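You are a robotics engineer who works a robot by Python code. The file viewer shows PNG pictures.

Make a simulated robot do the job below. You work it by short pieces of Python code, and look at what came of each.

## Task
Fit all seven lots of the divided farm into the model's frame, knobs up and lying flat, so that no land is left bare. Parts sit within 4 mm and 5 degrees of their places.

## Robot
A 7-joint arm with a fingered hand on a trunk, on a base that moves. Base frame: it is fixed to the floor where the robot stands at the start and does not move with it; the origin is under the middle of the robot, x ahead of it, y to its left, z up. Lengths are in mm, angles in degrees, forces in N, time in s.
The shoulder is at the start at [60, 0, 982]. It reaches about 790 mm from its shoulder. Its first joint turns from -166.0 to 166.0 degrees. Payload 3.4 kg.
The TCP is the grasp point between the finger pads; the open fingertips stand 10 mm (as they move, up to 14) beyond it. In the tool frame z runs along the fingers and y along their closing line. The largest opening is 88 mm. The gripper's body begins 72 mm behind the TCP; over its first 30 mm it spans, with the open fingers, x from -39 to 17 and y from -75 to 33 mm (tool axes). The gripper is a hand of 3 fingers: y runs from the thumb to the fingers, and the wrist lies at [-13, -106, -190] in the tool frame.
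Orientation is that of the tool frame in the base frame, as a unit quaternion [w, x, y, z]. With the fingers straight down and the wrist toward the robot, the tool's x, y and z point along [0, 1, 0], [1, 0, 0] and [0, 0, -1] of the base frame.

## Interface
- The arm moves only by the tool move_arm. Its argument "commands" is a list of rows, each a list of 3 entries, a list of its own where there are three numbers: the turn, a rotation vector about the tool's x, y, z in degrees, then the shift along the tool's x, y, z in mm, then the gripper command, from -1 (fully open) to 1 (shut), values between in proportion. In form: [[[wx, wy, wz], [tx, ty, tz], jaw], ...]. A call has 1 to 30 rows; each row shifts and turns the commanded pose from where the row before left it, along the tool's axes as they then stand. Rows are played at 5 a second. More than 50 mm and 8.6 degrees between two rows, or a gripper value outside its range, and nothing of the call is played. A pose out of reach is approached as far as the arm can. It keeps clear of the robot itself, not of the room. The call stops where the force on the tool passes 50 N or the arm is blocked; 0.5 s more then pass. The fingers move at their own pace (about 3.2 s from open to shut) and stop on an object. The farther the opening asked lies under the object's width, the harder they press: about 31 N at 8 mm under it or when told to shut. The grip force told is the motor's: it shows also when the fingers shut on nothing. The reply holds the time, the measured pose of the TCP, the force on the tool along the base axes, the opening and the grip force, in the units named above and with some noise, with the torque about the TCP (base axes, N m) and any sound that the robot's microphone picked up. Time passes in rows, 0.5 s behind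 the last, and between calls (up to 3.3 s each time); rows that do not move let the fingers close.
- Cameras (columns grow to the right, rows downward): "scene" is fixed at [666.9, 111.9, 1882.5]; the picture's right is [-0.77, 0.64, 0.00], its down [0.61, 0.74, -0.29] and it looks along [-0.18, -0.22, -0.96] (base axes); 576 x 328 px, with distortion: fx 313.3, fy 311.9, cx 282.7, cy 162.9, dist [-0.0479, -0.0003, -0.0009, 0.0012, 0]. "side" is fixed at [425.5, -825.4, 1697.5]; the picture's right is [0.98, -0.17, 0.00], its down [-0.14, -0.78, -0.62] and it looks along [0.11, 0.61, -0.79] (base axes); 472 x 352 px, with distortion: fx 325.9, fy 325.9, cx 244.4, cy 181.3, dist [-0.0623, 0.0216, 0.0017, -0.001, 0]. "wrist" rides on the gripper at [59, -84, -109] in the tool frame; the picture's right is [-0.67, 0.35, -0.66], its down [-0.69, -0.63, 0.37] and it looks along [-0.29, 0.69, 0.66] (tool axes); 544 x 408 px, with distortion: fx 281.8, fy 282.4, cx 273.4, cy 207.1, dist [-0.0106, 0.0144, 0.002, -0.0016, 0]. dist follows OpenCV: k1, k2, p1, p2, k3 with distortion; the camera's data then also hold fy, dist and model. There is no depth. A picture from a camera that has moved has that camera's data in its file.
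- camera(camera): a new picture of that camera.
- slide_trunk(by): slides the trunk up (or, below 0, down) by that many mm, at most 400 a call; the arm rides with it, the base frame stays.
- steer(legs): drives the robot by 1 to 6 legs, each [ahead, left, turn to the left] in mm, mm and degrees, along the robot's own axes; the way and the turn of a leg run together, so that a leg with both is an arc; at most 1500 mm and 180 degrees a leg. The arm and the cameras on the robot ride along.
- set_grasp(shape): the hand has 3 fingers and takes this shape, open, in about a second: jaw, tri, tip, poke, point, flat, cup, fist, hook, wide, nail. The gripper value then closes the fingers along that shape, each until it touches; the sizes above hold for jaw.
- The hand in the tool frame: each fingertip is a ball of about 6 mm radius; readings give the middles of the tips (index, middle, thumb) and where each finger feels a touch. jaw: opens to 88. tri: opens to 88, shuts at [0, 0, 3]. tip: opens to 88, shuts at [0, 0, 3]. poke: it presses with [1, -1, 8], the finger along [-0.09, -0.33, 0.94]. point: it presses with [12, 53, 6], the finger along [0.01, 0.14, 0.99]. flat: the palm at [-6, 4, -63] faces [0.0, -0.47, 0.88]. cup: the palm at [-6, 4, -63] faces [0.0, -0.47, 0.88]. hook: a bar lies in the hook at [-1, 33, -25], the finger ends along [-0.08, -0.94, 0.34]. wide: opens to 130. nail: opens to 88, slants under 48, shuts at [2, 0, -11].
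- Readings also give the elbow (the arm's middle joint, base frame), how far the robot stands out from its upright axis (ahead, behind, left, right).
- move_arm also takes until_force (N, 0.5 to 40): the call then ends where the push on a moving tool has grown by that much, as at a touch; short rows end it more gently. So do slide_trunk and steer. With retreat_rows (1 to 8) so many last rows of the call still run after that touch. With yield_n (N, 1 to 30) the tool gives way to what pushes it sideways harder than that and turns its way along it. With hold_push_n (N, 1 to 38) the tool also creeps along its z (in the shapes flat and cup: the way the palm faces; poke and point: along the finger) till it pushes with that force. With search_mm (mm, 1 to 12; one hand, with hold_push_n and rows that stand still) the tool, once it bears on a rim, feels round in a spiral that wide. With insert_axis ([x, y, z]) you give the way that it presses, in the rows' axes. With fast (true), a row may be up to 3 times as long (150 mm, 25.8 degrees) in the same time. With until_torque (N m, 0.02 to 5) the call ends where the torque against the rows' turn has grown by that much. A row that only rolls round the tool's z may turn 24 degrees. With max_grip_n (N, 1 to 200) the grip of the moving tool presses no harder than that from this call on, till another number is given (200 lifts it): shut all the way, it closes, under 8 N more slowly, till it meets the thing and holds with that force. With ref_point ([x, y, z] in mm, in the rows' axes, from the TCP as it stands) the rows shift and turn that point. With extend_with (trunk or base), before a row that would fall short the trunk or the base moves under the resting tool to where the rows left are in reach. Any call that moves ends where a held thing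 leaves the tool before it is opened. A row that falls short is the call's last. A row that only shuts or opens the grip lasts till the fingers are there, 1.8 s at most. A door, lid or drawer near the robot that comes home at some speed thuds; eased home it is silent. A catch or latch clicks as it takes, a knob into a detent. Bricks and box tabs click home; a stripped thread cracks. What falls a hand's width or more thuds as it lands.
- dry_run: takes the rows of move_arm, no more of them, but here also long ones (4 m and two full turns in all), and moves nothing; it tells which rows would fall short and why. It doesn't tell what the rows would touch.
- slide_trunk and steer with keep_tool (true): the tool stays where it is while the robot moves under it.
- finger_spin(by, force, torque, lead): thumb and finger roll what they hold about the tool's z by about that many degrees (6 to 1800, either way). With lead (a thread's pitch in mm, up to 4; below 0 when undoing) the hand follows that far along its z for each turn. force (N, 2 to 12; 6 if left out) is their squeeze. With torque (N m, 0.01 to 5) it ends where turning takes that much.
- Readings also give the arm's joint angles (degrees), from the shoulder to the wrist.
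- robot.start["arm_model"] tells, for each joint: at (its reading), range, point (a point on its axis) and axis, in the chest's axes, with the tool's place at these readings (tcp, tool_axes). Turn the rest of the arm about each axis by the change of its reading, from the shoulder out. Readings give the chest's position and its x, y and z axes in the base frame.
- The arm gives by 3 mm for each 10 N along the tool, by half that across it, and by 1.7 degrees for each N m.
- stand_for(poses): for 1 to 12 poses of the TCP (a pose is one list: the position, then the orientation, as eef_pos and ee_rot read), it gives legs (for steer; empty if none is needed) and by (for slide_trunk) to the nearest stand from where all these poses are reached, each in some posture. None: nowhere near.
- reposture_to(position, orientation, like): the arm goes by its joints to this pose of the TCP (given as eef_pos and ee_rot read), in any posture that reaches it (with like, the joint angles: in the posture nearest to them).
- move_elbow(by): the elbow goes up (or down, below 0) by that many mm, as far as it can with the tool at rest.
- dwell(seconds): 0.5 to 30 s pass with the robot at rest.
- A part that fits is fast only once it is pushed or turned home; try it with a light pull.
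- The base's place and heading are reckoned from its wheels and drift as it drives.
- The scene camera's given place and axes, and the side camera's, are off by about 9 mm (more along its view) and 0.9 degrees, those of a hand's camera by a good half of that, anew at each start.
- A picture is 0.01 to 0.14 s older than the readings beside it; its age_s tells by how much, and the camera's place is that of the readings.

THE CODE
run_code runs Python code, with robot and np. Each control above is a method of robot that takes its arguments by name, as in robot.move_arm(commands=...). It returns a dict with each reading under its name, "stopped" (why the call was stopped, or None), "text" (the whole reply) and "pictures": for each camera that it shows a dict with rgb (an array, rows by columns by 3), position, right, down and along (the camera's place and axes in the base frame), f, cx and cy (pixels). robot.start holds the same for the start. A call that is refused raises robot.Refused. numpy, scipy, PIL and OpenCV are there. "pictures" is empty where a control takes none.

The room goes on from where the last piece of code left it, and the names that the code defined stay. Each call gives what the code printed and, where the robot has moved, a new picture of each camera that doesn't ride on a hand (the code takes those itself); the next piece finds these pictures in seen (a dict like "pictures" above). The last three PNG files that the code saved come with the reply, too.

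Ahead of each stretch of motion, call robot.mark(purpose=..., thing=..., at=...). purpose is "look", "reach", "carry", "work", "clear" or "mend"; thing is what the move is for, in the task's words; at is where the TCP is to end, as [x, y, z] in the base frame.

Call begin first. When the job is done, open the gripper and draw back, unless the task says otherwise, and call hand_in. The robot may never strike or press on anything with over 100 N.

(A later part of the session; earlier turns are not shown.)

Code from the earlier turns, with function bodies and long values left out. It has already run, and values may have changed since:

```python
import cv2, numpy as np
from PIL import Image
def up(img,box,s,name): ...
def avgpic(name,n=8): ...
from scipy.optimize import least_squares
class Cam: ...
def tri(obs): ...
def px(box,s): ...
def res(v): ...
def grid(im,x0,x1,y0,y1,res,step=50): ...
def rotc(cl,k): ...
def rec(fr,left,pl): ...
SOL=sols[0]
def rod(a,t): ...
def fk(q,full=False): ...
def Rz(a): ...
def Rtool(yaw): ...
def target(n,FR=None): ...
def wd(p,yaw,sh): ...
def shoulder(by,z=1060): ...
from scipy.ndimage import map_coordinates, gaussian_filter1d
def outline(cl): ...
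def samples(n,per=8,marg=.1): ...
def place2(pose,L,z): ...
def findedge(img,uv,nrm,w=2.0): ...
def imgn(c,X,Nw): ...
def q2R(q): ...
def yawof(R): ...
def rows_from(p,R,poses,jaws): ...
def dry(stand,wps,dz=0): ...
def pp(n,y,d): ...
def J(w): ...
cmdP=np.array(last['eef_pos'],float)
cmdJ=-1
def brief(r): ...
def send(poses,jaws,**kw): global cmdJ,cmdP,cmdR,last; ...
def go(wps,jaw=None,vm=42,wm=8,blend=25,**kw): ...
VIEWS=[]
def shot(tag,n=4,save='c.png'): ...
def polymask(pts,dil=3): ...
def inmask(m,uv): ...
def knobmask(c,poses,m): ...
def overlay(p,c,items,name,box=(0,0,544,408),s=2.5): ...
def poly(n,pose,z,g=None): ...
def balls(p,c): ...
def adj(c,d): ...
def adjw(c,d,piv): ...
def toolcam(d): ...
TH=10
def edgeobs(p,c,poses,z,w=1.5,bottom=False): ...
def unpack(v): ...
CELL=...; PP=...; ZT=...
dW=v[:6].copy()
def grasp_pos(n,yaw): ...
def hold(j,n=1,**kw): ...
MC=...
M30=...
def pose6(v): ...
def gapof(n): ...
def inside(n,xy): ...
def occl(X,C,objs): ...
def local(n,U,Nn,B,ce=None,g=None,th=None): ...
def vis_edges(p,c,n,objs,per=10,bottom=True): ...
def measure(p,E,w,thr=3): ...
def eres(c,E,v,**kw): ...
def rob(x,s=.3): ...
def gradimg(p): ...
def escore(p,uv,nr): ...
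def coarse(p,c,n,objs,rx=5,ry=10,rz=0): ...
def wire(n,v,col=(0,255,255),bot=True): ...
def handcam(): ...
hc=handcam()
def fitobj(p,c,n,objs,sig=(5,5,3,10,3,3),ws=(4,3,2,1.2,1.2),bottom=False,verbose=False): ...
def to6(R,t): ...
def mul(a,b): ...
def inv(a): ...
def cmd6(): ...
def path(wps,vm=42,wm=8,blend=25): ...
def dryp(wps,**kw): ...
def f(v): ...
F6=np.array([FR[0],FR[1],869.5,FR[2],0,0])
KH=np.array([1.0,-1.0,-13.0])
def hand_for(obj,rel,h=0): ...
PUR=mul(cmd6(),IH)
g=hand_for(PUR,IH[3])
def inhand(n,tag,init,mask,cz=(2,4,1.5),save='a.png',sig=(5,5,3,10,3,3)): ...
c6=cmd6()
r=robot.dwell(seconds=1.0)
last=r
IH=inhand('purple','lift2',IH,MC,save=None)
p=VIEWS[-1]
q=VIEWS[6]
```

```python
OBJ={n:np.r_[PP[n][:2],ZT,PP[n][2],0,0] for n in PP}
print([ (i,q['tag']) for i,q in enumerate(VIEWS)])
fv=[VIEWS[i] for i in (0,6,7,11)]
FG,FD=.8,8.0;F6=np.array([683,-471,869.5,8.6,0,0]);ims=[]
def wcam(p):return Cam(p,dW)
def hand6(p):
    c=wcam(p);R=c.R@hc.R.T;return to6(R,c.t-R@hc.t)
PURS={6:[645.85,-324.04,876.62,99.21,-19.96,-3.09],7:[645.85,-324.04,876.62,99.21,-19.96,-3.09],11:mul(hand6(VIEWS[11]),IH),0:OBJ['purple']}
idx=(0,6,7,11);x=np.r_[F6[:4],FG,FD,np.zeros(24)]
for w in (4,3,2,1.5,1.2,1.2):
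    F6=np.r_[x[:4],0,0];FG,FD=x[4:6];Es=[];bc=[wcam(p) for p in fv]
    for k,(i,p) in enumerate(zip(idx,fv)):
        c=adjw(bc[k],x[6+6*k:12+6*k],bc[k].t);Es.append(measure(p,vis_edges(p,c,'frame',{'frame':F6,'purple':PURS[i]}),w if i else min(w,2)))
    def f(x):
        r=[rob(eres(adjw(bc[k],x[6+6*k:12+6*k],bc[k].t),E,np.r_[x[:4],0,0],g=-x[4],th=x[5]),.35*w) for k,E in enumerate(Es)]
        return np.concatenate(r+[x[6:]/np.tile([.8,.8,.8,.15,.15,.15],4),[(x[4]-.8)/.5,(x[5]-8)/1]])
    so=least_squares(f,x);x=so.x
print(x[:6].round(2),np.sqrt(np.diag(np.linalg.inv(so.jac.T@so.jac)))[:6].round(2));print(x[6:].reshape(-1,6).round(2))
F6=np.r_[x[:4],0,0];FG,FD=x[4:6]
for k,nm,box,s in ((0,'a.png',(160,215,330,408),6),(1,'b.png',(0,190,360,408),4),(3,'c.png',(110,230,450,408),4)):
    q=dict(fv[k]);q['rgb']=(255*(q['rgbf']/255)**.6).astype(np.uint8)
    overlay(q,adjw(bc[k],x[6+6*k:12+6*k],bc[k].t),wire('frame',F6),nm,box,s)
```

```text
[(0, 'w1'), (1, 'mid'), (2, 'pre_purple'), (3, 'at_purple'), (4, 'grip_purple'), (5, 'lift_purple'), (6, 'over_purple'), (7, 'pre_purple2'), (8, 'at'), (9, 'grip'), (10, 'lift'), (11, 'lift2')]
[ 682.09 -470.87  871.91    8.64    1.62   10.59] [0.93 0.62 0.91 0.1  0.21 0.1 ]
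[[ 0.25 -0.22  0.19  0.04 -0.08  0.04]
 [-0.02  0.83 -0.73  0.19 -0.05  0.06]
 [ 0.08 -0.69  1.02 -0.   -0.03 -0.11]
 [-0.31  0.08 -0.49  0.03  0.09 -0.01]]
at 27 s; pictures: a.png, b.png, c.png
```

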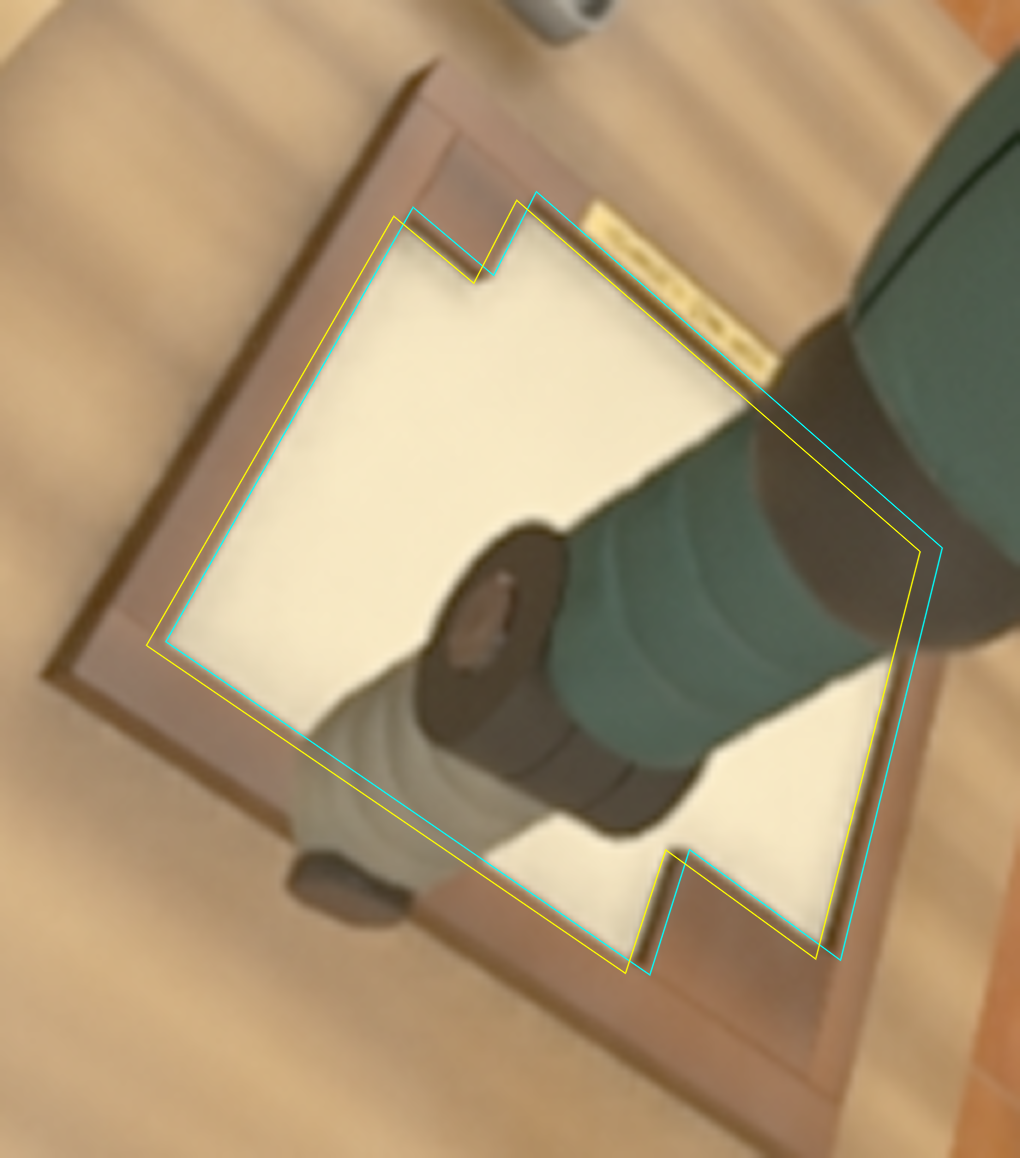

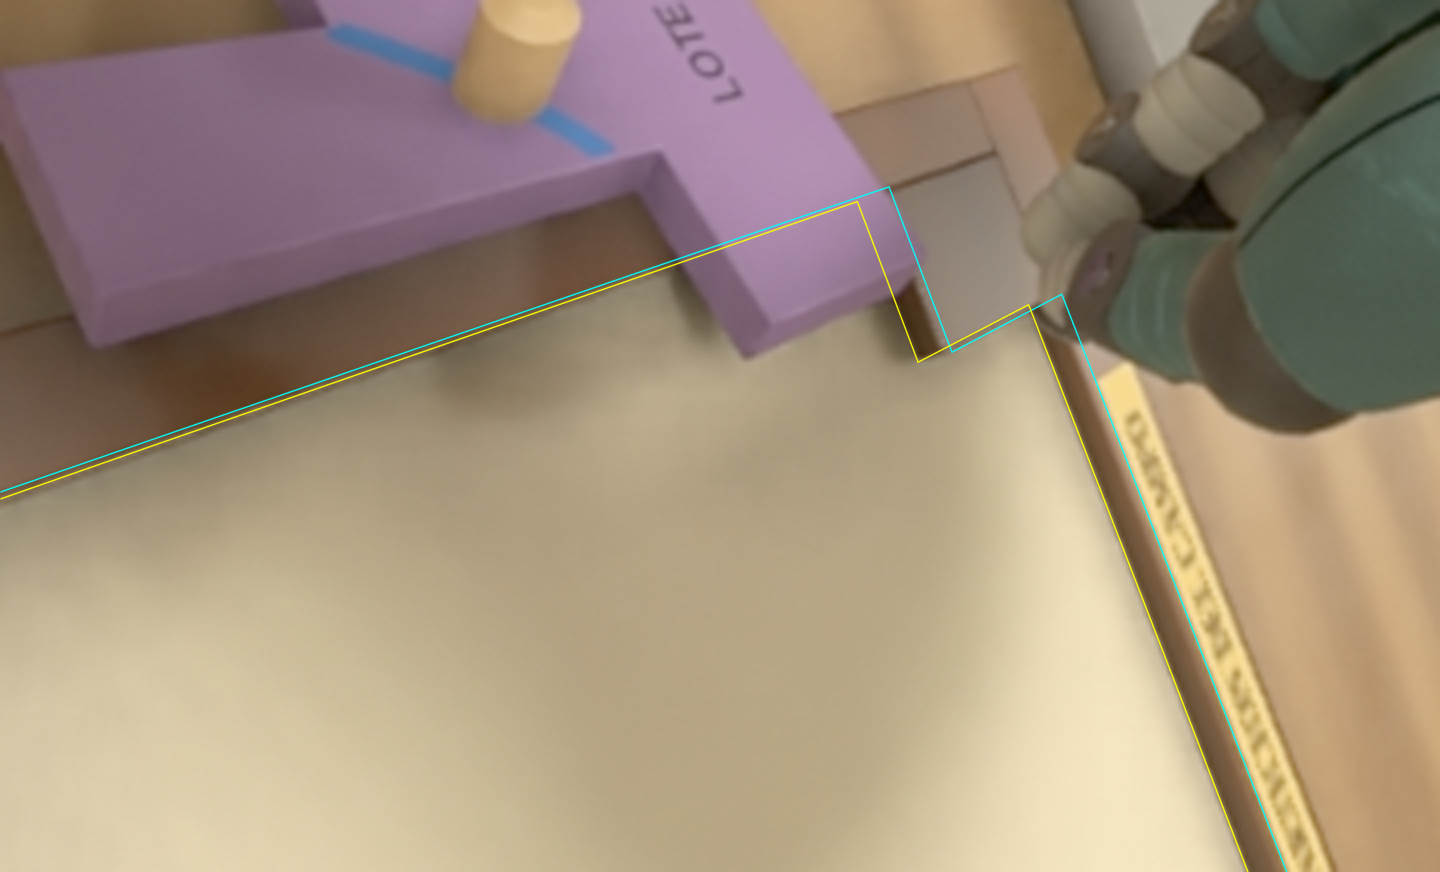

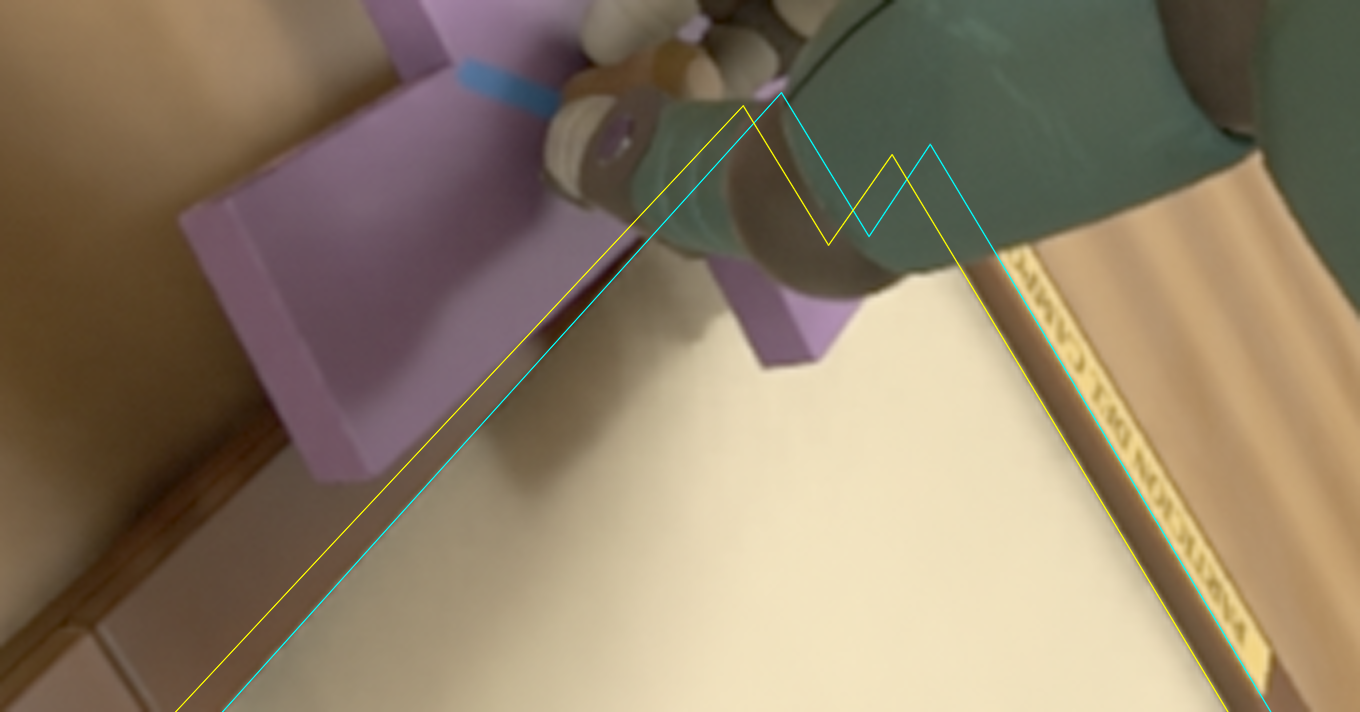

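```python
_ve=vis_edges
def vis_edges(p,c,n,objs,per=10,bottom=True):
    E=_ve(p,c,n,objs,per,bottom)
    if n=='frame':
        k=~((E['U'][:,0]>2.49)&(E['B']==0)&(np.abs(E['U'][:,1])<2.2)&E['near'])
        E={a:(b[k] if a!='n' else b) for a,b in E.items()}
    return E
x=np.r_[683,-471,869.5,8.6,1,8,np.zeros(24)]
for w in (3,2,1.5,1.2,1.2):
    F6=np.r_[x[:4],0,0];FG,FD=x[4:6];Es=[]
    for k,(i,p) in enumerate(zip(idx,fv)):
        c=adjw(bc[k],x[6+6*k:12+6*k],bc[k].t);E=vis_edges(p,c,'frame',{'frame':F6,'purple':PURS[i]})
        if i==0:kk=~(E['near']&(E['B']==0));E={a:(b[kk] if a!='n' else b) for a,b in E.items()}
        Es.append(measure(p,E,w if i else min(w,2)))
    so=least_squares(f,x);x=so.x
print(x[:6].round(2),np.sqrt(np.diag(np.linalg.inv(so.jac.T@so.jac)))[:6].round(2));print(x[6:].reshape(-1,6).round(2))
F6=np.r_[x[:4],0,0];FG,FD=x[4:6]
for k,E in enumerate(Es):
    e=eres(adjw(bc[k],x[6+6*k:12+6*k],bc[k].t),E,F6);print([(int(i),int(b),int(((E['I']==i)&(E['B']==b)).sum()),round(float(np.median(e[(E['I']==i)&(E['B']==b)])),2)) for i,b in sorted(set(zip(E['I'],E['B'])))])
for k,nm,box,s in ((1,'b.png',(180,195,330,330),8),(2,'c.png',(60,300,400,408),4)):
    q=dict(fv[k]);q['rgb']=(255*(q['rgbf']/255)**.6).astype(np.uint8);R,t=pose6(F6);rect=np.array([[a*(2.5*CELL+FG),b*(3.5*CELL+FG),0] for a,b in((1,1),(1,-1),(-1,-1),(-1,1))])@R.T+t
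    overlay(q,adjw(bc[k],x[6+6*k:12+6*k],bc[k].t),wire('frame',F6)+[(rect,(255,0,0))],nm,box,s)
```

```text
[ 682.29 -471.36  869.82    8.62    1.29    8.29] [0.94 0.65 1.01 0.1  0.22 0.2 ]
[[ 0.24 -0.41 -0.09  0.06 -0.08  0.02]
 [-0.16  0.62  0.1   0.1   0.    0.04]
 [ 0.21 -0.31  0.41 -0.   -0.06 -0.03]
 [-0.3   0.1  -0.42  0.04  0.07 -0.05]]
[(0, 1, 8, -0.11), (1, 0, 19, -0.01), (2, 1, 26, -0.0), (3, 1, 7, 0.06), (4, 0, 10, 0.05), (5, 1, 3, 0.05), (6, 0, 40, -0.01), (7, 0, 28, 0.0)]
[(3, 1, 36, -0.0), (4, 0, 8, 0.01), (5, 0, 5, 0.08), (5, 1, 4, -0.26)]
[(3, 0, 6, -0.19), (3, 1, 31, 0.01), (6, 0, 19, -0.01)]
[(3, 1, 36, 0.01), (6, 0, 25, -0.0)]
at 27 s; pictures: b.png, c.png
```

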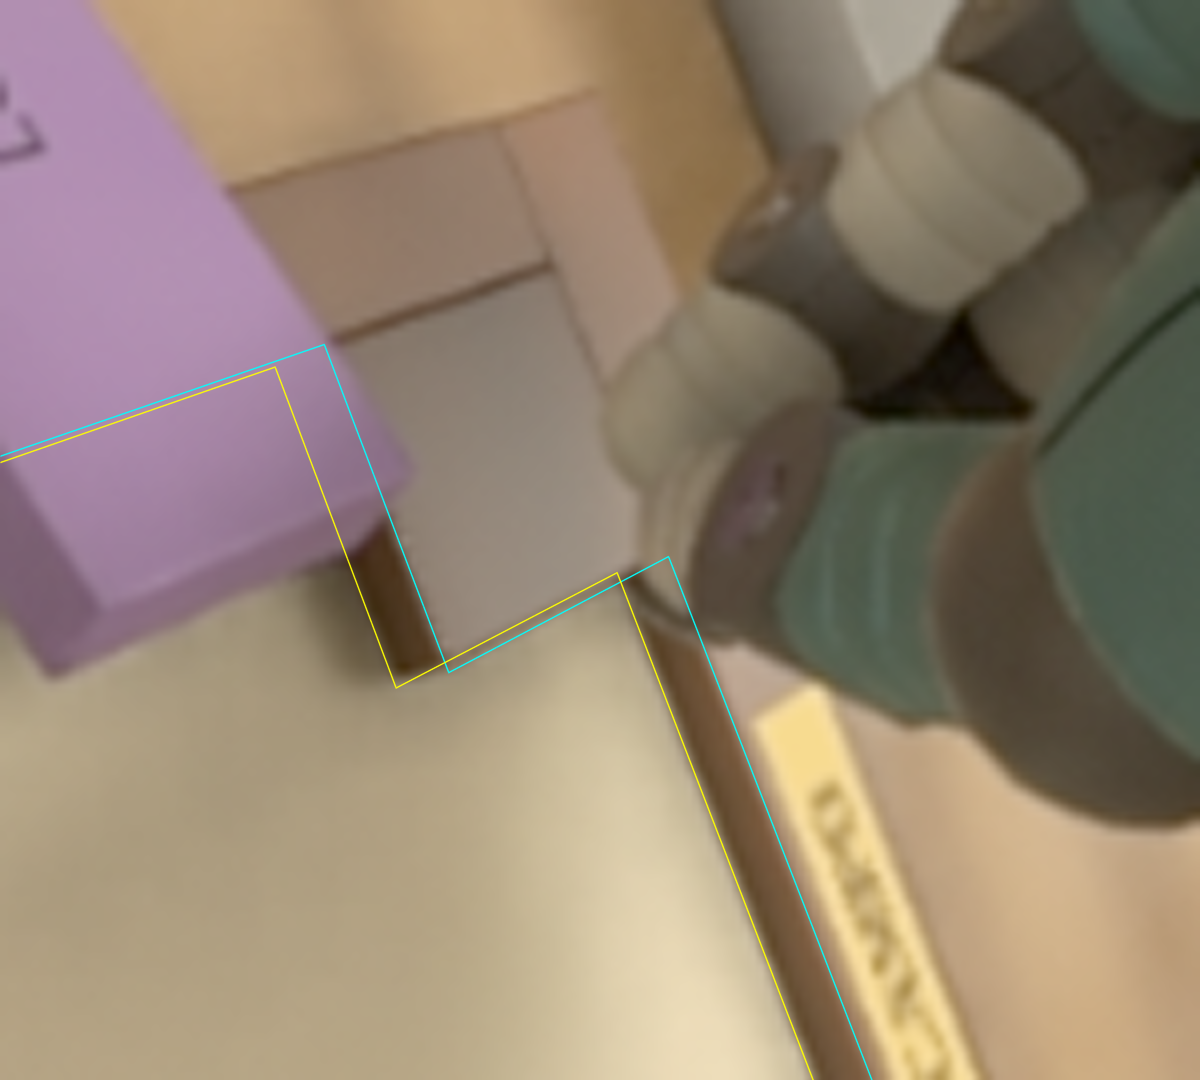

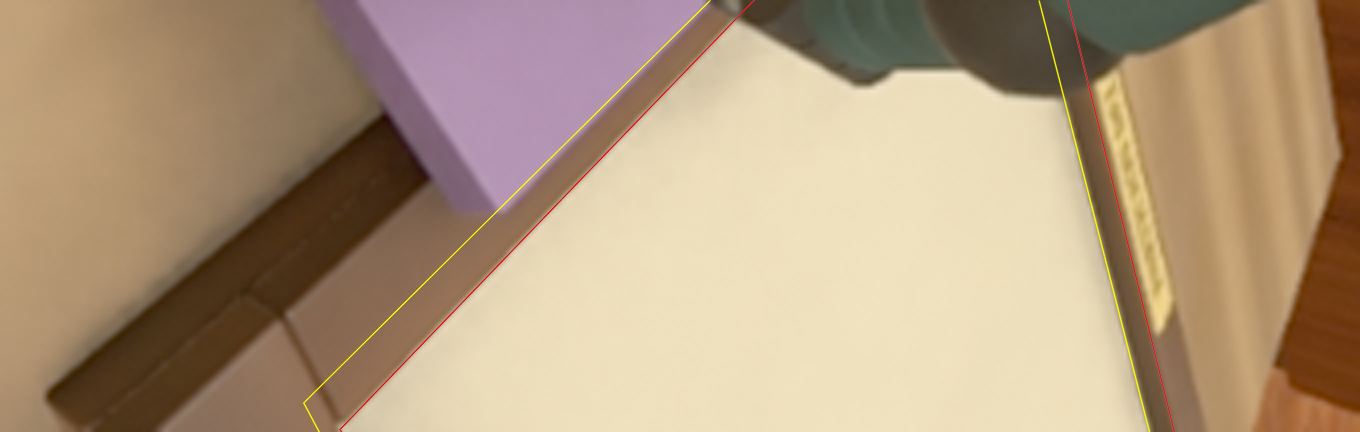

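```python
FG,FD=1.2,8.1
def nominal(n,dx=0,dy=0,h=0):
    k,(c,r)=SOL[n];return np.array([-(r-2)*CELL+dx,-(c-3)*CELL+dy,TH-FD+h,90*k,0,0])
def dev(n,v):
    d=v-nominal(n);d[3]=(d[3]+180)%360-180;return d
PLACED={}
def world_fit(p,held=None,IH=None,ws=(3,2,1.2,1.2),prior=None,free_sig=.25,verbose=True):
    # frame pose in hand frame, together with small shifts of the placed lots
    H0=hand6(p);FH0=mul(inv(H0),F6);pl=list(PLACED);x=np.zeros(6+3*len(pl))
    if prior is not None:x[:6]=prior
    x0=x.copy()
    def un(x):
        FH=mul(x[:6],FH0);o={'frame':FH}
        for i,n in enumerate(pl):o[n]=mul(FH,PLACED[n]+np.r_[x[6+3*i:8+3*i],0,x[8+3*i],0,0])
        return o
    for w in ws:
        o=un(x);al=dict(o)
        if held:al[held]=IH
        Es=[measure(p,vis_edges(p,hc,n,al,bottom=(n=='frame')),w if n=='frame' else min(w,2)) for n in o];Es=[E for E in Es if len(E['U'])]
        def f(x):
            o=un(x);return np.concatenate([.6*rob(eres(hc,E,o[E['n']]),.3*w) for E in Es]+[(x-x0)[:6]/[1.5,1.5,1,.2,.2,.2],x[6:]/free_sig])
        so=least_squares(f,x);x=so.x
    o=un(x);sd=np.sqrt(np.diag(np.linalg.inv(so.jac.T@so.jac)))
    if verbose:print(' world corr',x[:6].round(2),'sd',sd[:4].round(2),{E['n']:(len(E['U']),round(float(np.median(np.abs(eres(hc,E,o[E['n']])))),2)) for E in Es},x[6:].round(2))
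    return o,x
def gam(p):
    q=dict(p);q['rgb']=(255*(p['rgbf']/255)**.7).astype(np.uint8);return q
def look(n,tag,mask=None,cz=(2,7,1.5),save='a.png',**kw):
    global IH,WO,WX,REL
    IH=inhand(n,tag,IH,MC if mask is None else mask,cz,save=None);p=VIEWS[-1]
    WO,WX=world_fit(p,n,IH,**kw);REL=mul(inv(WO['frame']),IH);print(' off nominal',dev(n,REL).round(2))
    it=wire(n,IH,bot=False)+wire('frame',WO['frame'],(0,255,0))
    for k in PLACED:it+=wire(k,WO[k],(255,255,255),False)
    if save:overlay(gam(p),hc,it,save,(0,60,460,408),3.2)
def hand_to(relt):   # commanded hand pose that puts the held lot at relt (frame coords)
    h=mul(cmd6(),mul(mul(WO['frame'],relt),inv(IH)));return h
H=mul(mul(F6,nominal('purple',-4,-4,13)),inv(IH));print(H.round(1))
robot.mark(purpose='carry',thing='purple lot',at=mul(mul(F6,nominal('purple')),inv(IH))[:3].tolist())
r=go([np.r_[H[:2],908,H[3:]],H],1,vm=20,blend=10)
look('purple','hover')
```

```text
[ 700.  -402.3  898.6   31.9   -0.6   -2.1]
t 28.7 pos [698.7, -400.7, 896.9] yaw 31.87 tilt [ 2.18 -0.56] F [-0.5, 0.6, -0.8] M [-0.02, 0.01, -0.01] w 5.5 5.7 stop None q [32.5, 59.0, -25.0, 60.8, 66.7, 64.3, -101.7]
hover [ -0.15  -1.93 -12.83  68.36   0.47   2.91] (60, 0.11, array([0.15, 0.15, 0.22, 0.12, 0.14, 0.24])) [[4.8, 8.1, 4.8], [-9.7, 8.5, 3.4], [0.2, -9.4, 1.9]] [[1.9, 4.9, 2.5], [-6.9, 4.9, 2.8], [-0.8, -6.5, 1.6]]
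 world corr [ 0.8  -0.16 -0.3  -0.05 -0.11  0.08] sd [0.86 0.31 0.75 0.09] {'frame': (97, 0.13)} []
 off nominal [-5.7  -3.68 13.36  1.63 -1.42  0.77]
at 29 s; pictures: scene, side, a.png
```

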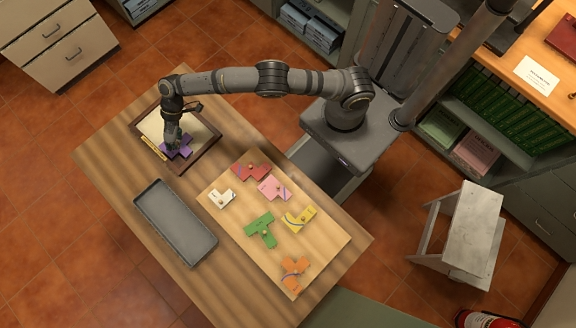

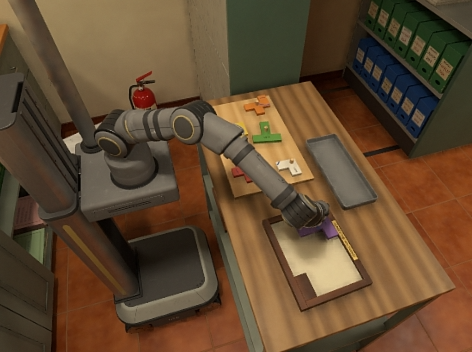

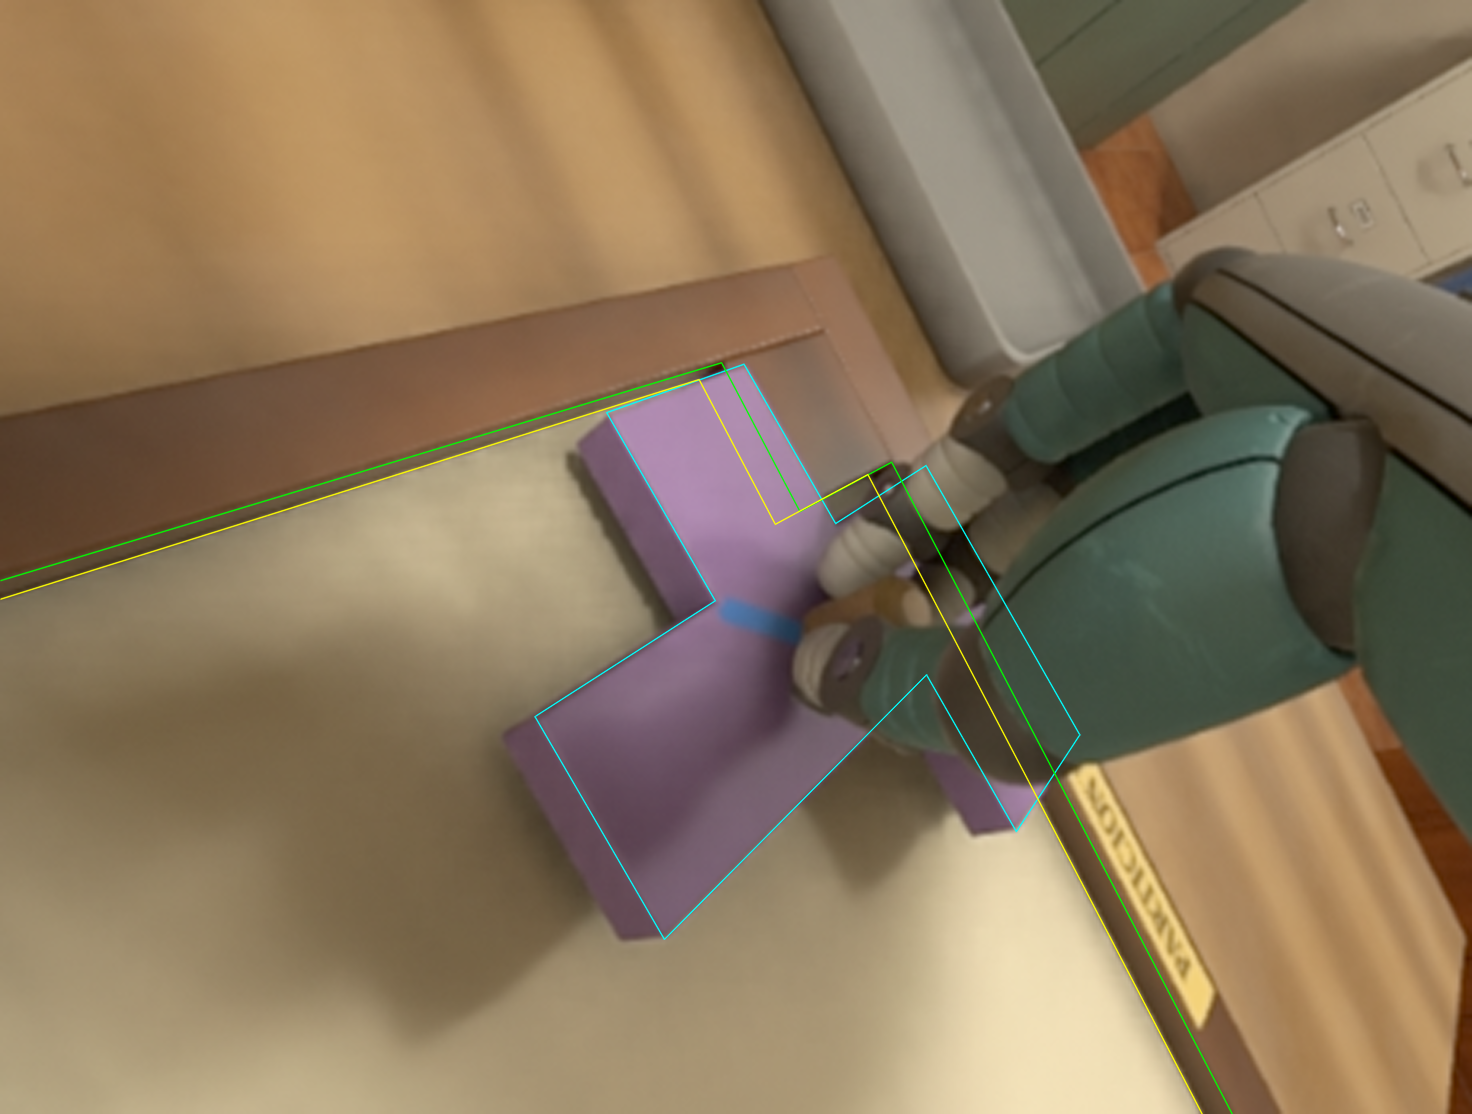

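```python
def fine(relts,vm=5,wm=2,still=1,jaw=None,**kw):
    wps=[hand_to(t) for t in relts];ps=path(wps,vm,wm,2);ps+=[ps[-1]]*still
    r=send(ps,[cmdJ if jaw is None else jaw]*len(ps),**kw);print('   cmd',cmd6().round(2),'cam-cmd',(np.array(r['eef_pos'])-cmdP).round(1),r.get('mean force'));return r
r=fine([nominal('purple',-3,-2.5,1.5)],vm=6,still=2)
look('purple','low')
```

```text
t 30.1 pos [700.8, -400.5, 885.7] yaw 30.38 tilt [2.91 0.71] F [-0.5, -0.1, 0.9] M [0.0, -0.04, -0.01] w 5.5 4.7 stop None q [33.2, 60.4, -24.0, 60.6, 68.1, 63.2, -101.6]
   cmd [ 702.37 -401.05  886.79   30.2     0.85   -2.7 ] cam-cmd [-1.6  0.6 -1.1] [-0.2, -0.23, 0.7]
low [  0.37  -2.84 -13.76  68.52   0.68   2.24] (64, 0.1, array([0.12, 0.1 , 0.15, 0.11, 0.13, 0.21])) [[4.8, 8.1, 4.8], [-9.7, 8.5, 3.4], [0.2, -9.4, 1.9]] [[2.2, 5.1, 3.2], [-7.2, 4.6, 3.2], [0.1, -5.6, 2.8]]
 world corr [-0.14  0.1  -0.2  -0.04 -0.02  0.05] sd [0.59 0.13 0.54 0.09] {'frame': (110, 0.14)} []
 off nominal [-1.5  -3.7   1.07  0.37  0.22 -0.58]
at 30 s; pictures: scene, side, a.png
```

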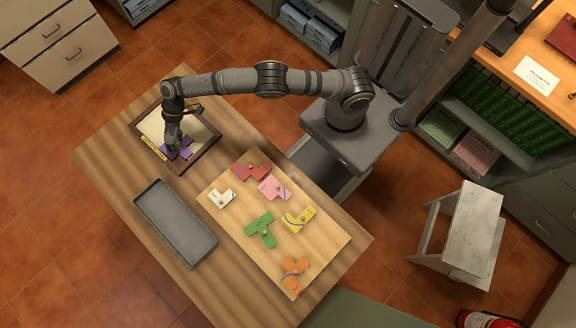

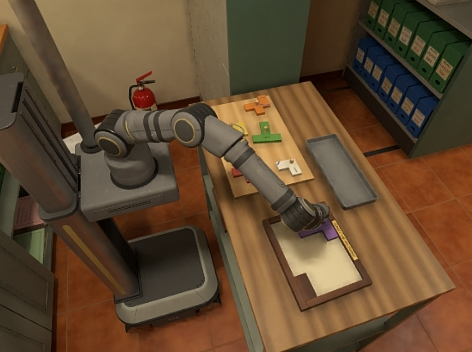

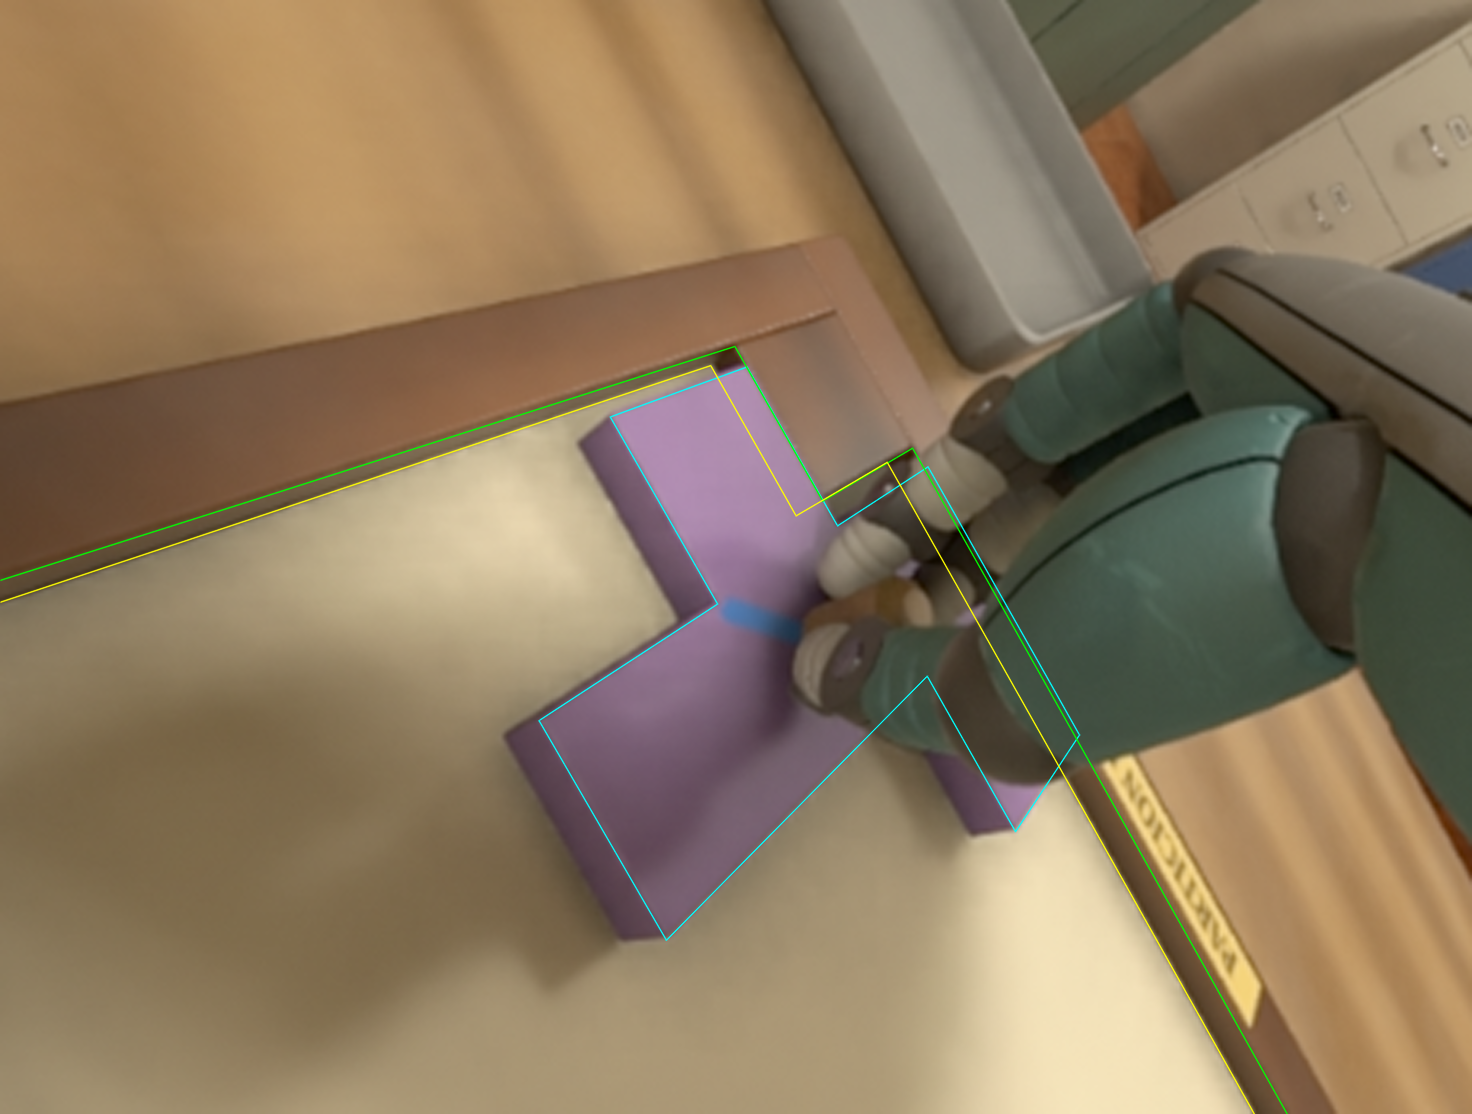

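```python
GAM=1.0;LUMW=0.0
def findedge(img,uv,nrm,w=2.0):
    s=np.arange(-w-2.5,w+2.51,.1)
    pp=(uv[:,None,:]+s[None,:,None]*nrm[:,None,:]);tg=np.c_[-nrm[:,1],nrm[:,0]][:,None,:]
    pr=np.mean([cv2.remap(img,*[np.ascontiguousarray((pp+k*tg)[...,i]).astype(np.float32) for i in(0,1)],cv2.INTER_LANCZOS4,borderMode=cv2.BORDER_REPLICATE) for k in(-1.5,-.75,0,.75,1.5)],0)
    def mag(pr):
        g=gaussian_filter1d(pr,5,axis=1,order=1)*10;y=g@[.299,.587,.114]
        return np.sqrt(3*y*y+(1-LUMW)*((g-y[...,None])**2).sum(2))
    m=mag(pr);mm=m.copy();mm[:,np.abs(s)>w]=0
    pk=(m>=np.roll(m,1,1))&(m>=np.roll(m,-1,1));mm=mm*pk*np.exp(-.5*(s/w)**2)
    j=mm.argmax(1);ii=np.arange(len(j));st=np.where(mm[ii,j]>0,m[ii,j],0)
    m2=mag(255*(np.clip(pr,0,255)/255)**GAM);j=np.clip(np.where(np.abs(np.arange(len(s))[None]-j[:,None])<=8,m2,0).argmax(1),1,len(s)-2)
    a,b,c=m2[ii,j-1],m2[ii,j],m2[ii,j+1];d=np.clip(.5*(a-c)/np.minimum(a-2*b+c,-1e-9),-.5,.5)
    return s[j]+.1*d,st
tests=[(2,['purple','orange','green','yellow']),(3,['purple','orange','green']),(1,['green','yellow','pink','white']),(0,['red','white','green','pink'])]
for GAM,LUMW in ((1,0),(1,.9),(1.5,.9),(2.2,.9),(2.2,0)):
    out=[];sq=[];gs=[]
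    for i,ns in tests:
        p=VIEWS[i];c=wcam(p);p['rgbf']=p['rgbf'].astype(np.float32)
        for n in ns:
            v=fitobj(p,c,n,OBJ,sig=(5,5,5,5,.1,.1),ws=(2,1.2))[0];E=measure(p,vis_edges(p,c,n,{**OBJ,n:v},bottom=False),1.2);e=eres(c,E,v);sq+=list(np.minimum(np.abs(e),.5));out.append(v[2]);gs.append(np.median(e))
    zz=[fitobj(VIEWS[i],hc,'purple',{'purple':v0},ws=(2,1.2))[0][2] for i,v0 in ((10,[.94,-2.25,-14.2,70.9,2.8,2.1]),(11,[.8,-2.1,-14,66.8,1.6,1.5]),(12,[-.15,-1.9,-12.8,68.4,.5,2.9]),(13,IH))]
    print(GAM,LUMW,np.mean(sq).round(4),np.round(out,1),np.std(out).round(2),np.mean(gs).round(2),np.round(zz,2))
```

```text
1 0 0.0938 [875.3 875.1 874.9 875.6 874.  873.6 873.3 875.2 875.7 876.  877.6 876.3 877.7 875.5 875.1] 1.19 0.0 [-13.26 -13.1  -12.72 -12.82]
1 0.9 0.1034 [875.3 875.1 874.9 875.7 873.9 873.7 873.3 875.2 875.7 876.  877.6 876.6 877.7 875.6 875. ] 1.21 0.0 [-13.24 -14.16 -12.68 -12.77]
1.5 0.9 0.104 [875.3 875.  874.8 875.7 874.  873.6 873.3 875.1 875.5 875.6 876.6 876.6 876.8 875.5 875. ] 1.0 0.01 [-13.31 -14.08 -12.59 -12.73]
2.2 0.9 0.1114 [875.3 874.9 874.8 875.1 874.1 873.5 873.3 875.  875.2 875.1 875.5 876.4 875.7 875.3 875. ] 0.77 0.02 [-14.68 -13.13 -12.54 -12.65]
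2.2 0 0.1058 [875.3 874.9 874.9 875.  874.1 873.5 873.3 875.2 875.2 875.2 875.5 876.2 875.7 875.5 875. ] 0.75 0.02 [-13.54 -13.13 -12.56 -12.69]
at 30 s; pictures: none, as the robot has not moved
```

```python
GAM,LUMW=2.2,0
shot.__defaults__=(8,'c.png')
fv=[VIEWS[i] for i in (0,6,7,11,12,13)];idx=(0,6,7,11,12,13);bc=[wcam(p) for p in fv]
PURS[12]=mul(hand6(VIEWS[12]),IH);PURS[13]=mul(hand6(VIEWS[13]),IH)
x=np.r_[F6[:4],FG,FD,np.zeros(36)]
for w in (2,1.5,1.2,1.2):
    F6=np.r_[x[:4],0,0];FG,FD=x[4:6];Es=[]
    for k,(i,p) in enumerate(zip(idx,fv)):
        c=adjw(bc[k],x[6+6*k:12+6*k],bc[k].t);E=vis_edges(p,c,'frame',{'frame':F6,'purple':PURS[i]})
        if i==0:kk=~(E['near']&(E['B']==0));E={a:(b[kk] if a!='n' else b) for a,b in E.items()}
        Es.append(measure(p,E,w))
    def f(x):
        r=[rob(eres(adjw(bc[k],x[6+6*k:12+6*k],bc[k].t),E,np.r_[x[:4],0,0],g=-x[4],th=x[5]),.3*w) for k,E in enumerate(Es)]
        return np.concatenate(r+[x[6:]/np.tile([.8,.8,.8,.15,.15,.15],6),[(x[4]-1)/1,(x[5]-8)/1]])
    so=least_squares(f,x);x=so.x
print(x[:6].round(2),np.sqrt(np.diag(np.linalg.inv(so.jac.T@so.jac)))[:6].round(2));print(x[6:].reshape(-1,6).round(2))
F6=np.r_[x[:4],0,0];FG,FD=x[4:6]
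look('purple','low',cz=(1,1,0))
```

```text
[ 684.36 -471.03  868.14    8.64    1.35    9.12] [0.53 0.44 0.53 0.07 0.15 0.09]
[[ 0.58 -0.08 -0.1   0.16 -0.16  0.06]
 [ 0.22  0.87  0.07  0.15  0.03  0.03]
 [ 0.15  0.57 -0.14  0.05 -0.05  0.03]
 [-0.41  0.61 -0.67  0.08  0.12  0.04]
 [-0.93 -1.    0.27  0.12  0.04  0.05]
 [ 0.39 -0.97  0.58  0.24  0.07 -0.11]]
low [ -0.27  -2.11 -12.7   68.27   0.75   3.37] (64, 0.13, array([0.13, 0.1 , 0.16, 0.12, 0.15, 0.21])) [[4.8, 8.1, 4.8], [-9.7, 8.5, 3.4], [0.2, -9.4, 1.9]] [[2.2, 5.1, 3.2], [-7.2, 4.6, 3.2], [0.1, -5.6, 2.8]]
 world corr [ 0.06  0.8  -0.39  0.11 -0.24  0.02] sd [0.55 0.14 0.51 0.08] {'frame': (113, 0.16)} []
 off nominal [-4.47 -3.97  4.97 -0.04  0.07  0.6 ]
at 30 s; pictures: a.png
```

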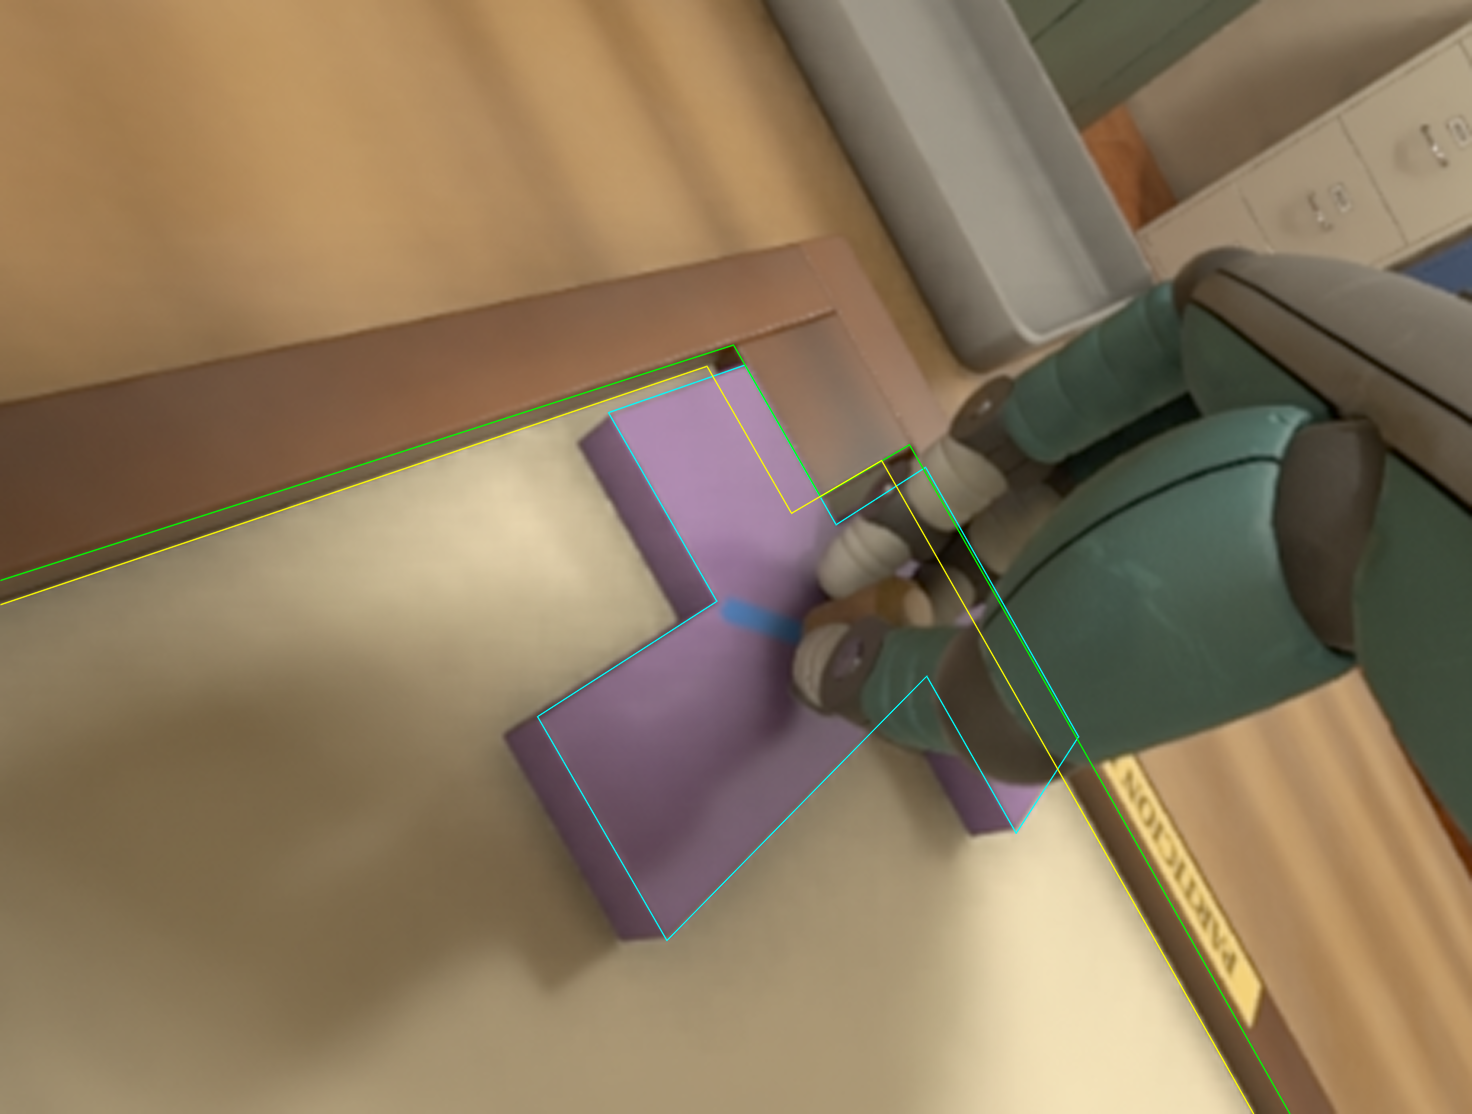

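```python
d=dev('purple',REL)
r=fine([nominal('purple',d[0],-2,-1.5)],vm=1.0,still=0,until_force=2.0);print(r['text'])
look('purple','down',cz=(1,2,0))
```

```text
t 31.5 pos [700.7, -400.4, 885.6] yaw 30.37 tilt [2.76 0.66] F [-0.2, 1.0, -0.5] M [-0.01, 0.0, -0.01] w 5.5 5.1 stop stopped in row 4: the force on the tool changed by as much as was asked; the commanded pose now lies on the row's line, as far along as the tool got q [33.2, 60.4, -23.9, 60.6, 68.0, 63.2, -101.5]
   cmd [ 700.7  -400.4   885.6    30.35    0.66   -2.76] cam-cmd [0. 0. 0.] None
time: 31.5
eef_pos: [700.7, -400.4, 885.6]
ee_rot: [0.018, 0.497, 0.867, 0.017]
contact_force: [-0.2, 1.0, -0.5]
moment: [-0.01, 0.0, -0.01]
width: 5.5
gripper_force: 5.1
shape: jaw
fingertips: [[5.7, 7.4, 3.7], [-9.7, 8.5, 3.4], [0.2, -9.4, 1.9]]
touch: [[2.2, 3.7, 3.2], [-6.9, 5.0, 3.0], [-0.8, -5.7, 3.4]]
joint angles: [33.2, 60.4, -23.9, 60.6, 68.0, 63.2, -101.5]
elbow: [407.3, -249.5, 1184.3]
joints allow a turn about the tool's z of: [150.0, -20.0]
trunk travel left (down, up): [-555.0, 35.0]
robot x, y, heading: [137.6, -137.0, 6.5]
stands out: [571.0, 263.0, 260.0, 427.0]
chest position: [139.6, -138.7, 1081.4]
chest axes: [[0.9934, 0.1149, 0.0001], [-0.1149, 0.9934, 0.0002], [-0.0001, -0.0002, 1.0]]
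stopped in row 4: the force on the tool changed by as much as was asked; the commanded pose now lies on the row's line, as far along as the tool got
down [ -0.34  -2.12 -12.43  68.31   0.74   3.44] (64, 0.13, array([0.13, 0.1 , 0.16, 0.12, 0.15, 0.21])) [[5.7, 7.4, 3.7], [-9.7, 8.5, 3.4], [0.2, -9.4, 1.9]] [[2.2, 3.7, 3.2], [-6.9, 5.0, 3.0], [-0.8, -5.7, 3.4]]
 world corr [ 0.    0.78 -0.32  0.11 -0.27  0.03] sd [0.56 0.14 0.52 0.08] {'frame': (113, 0.16)} []
 off nominal [-4.44 -3.83  5.    0.01  0.09  0.7 ]
at 31 s; pictures: scene, side, a.png
```

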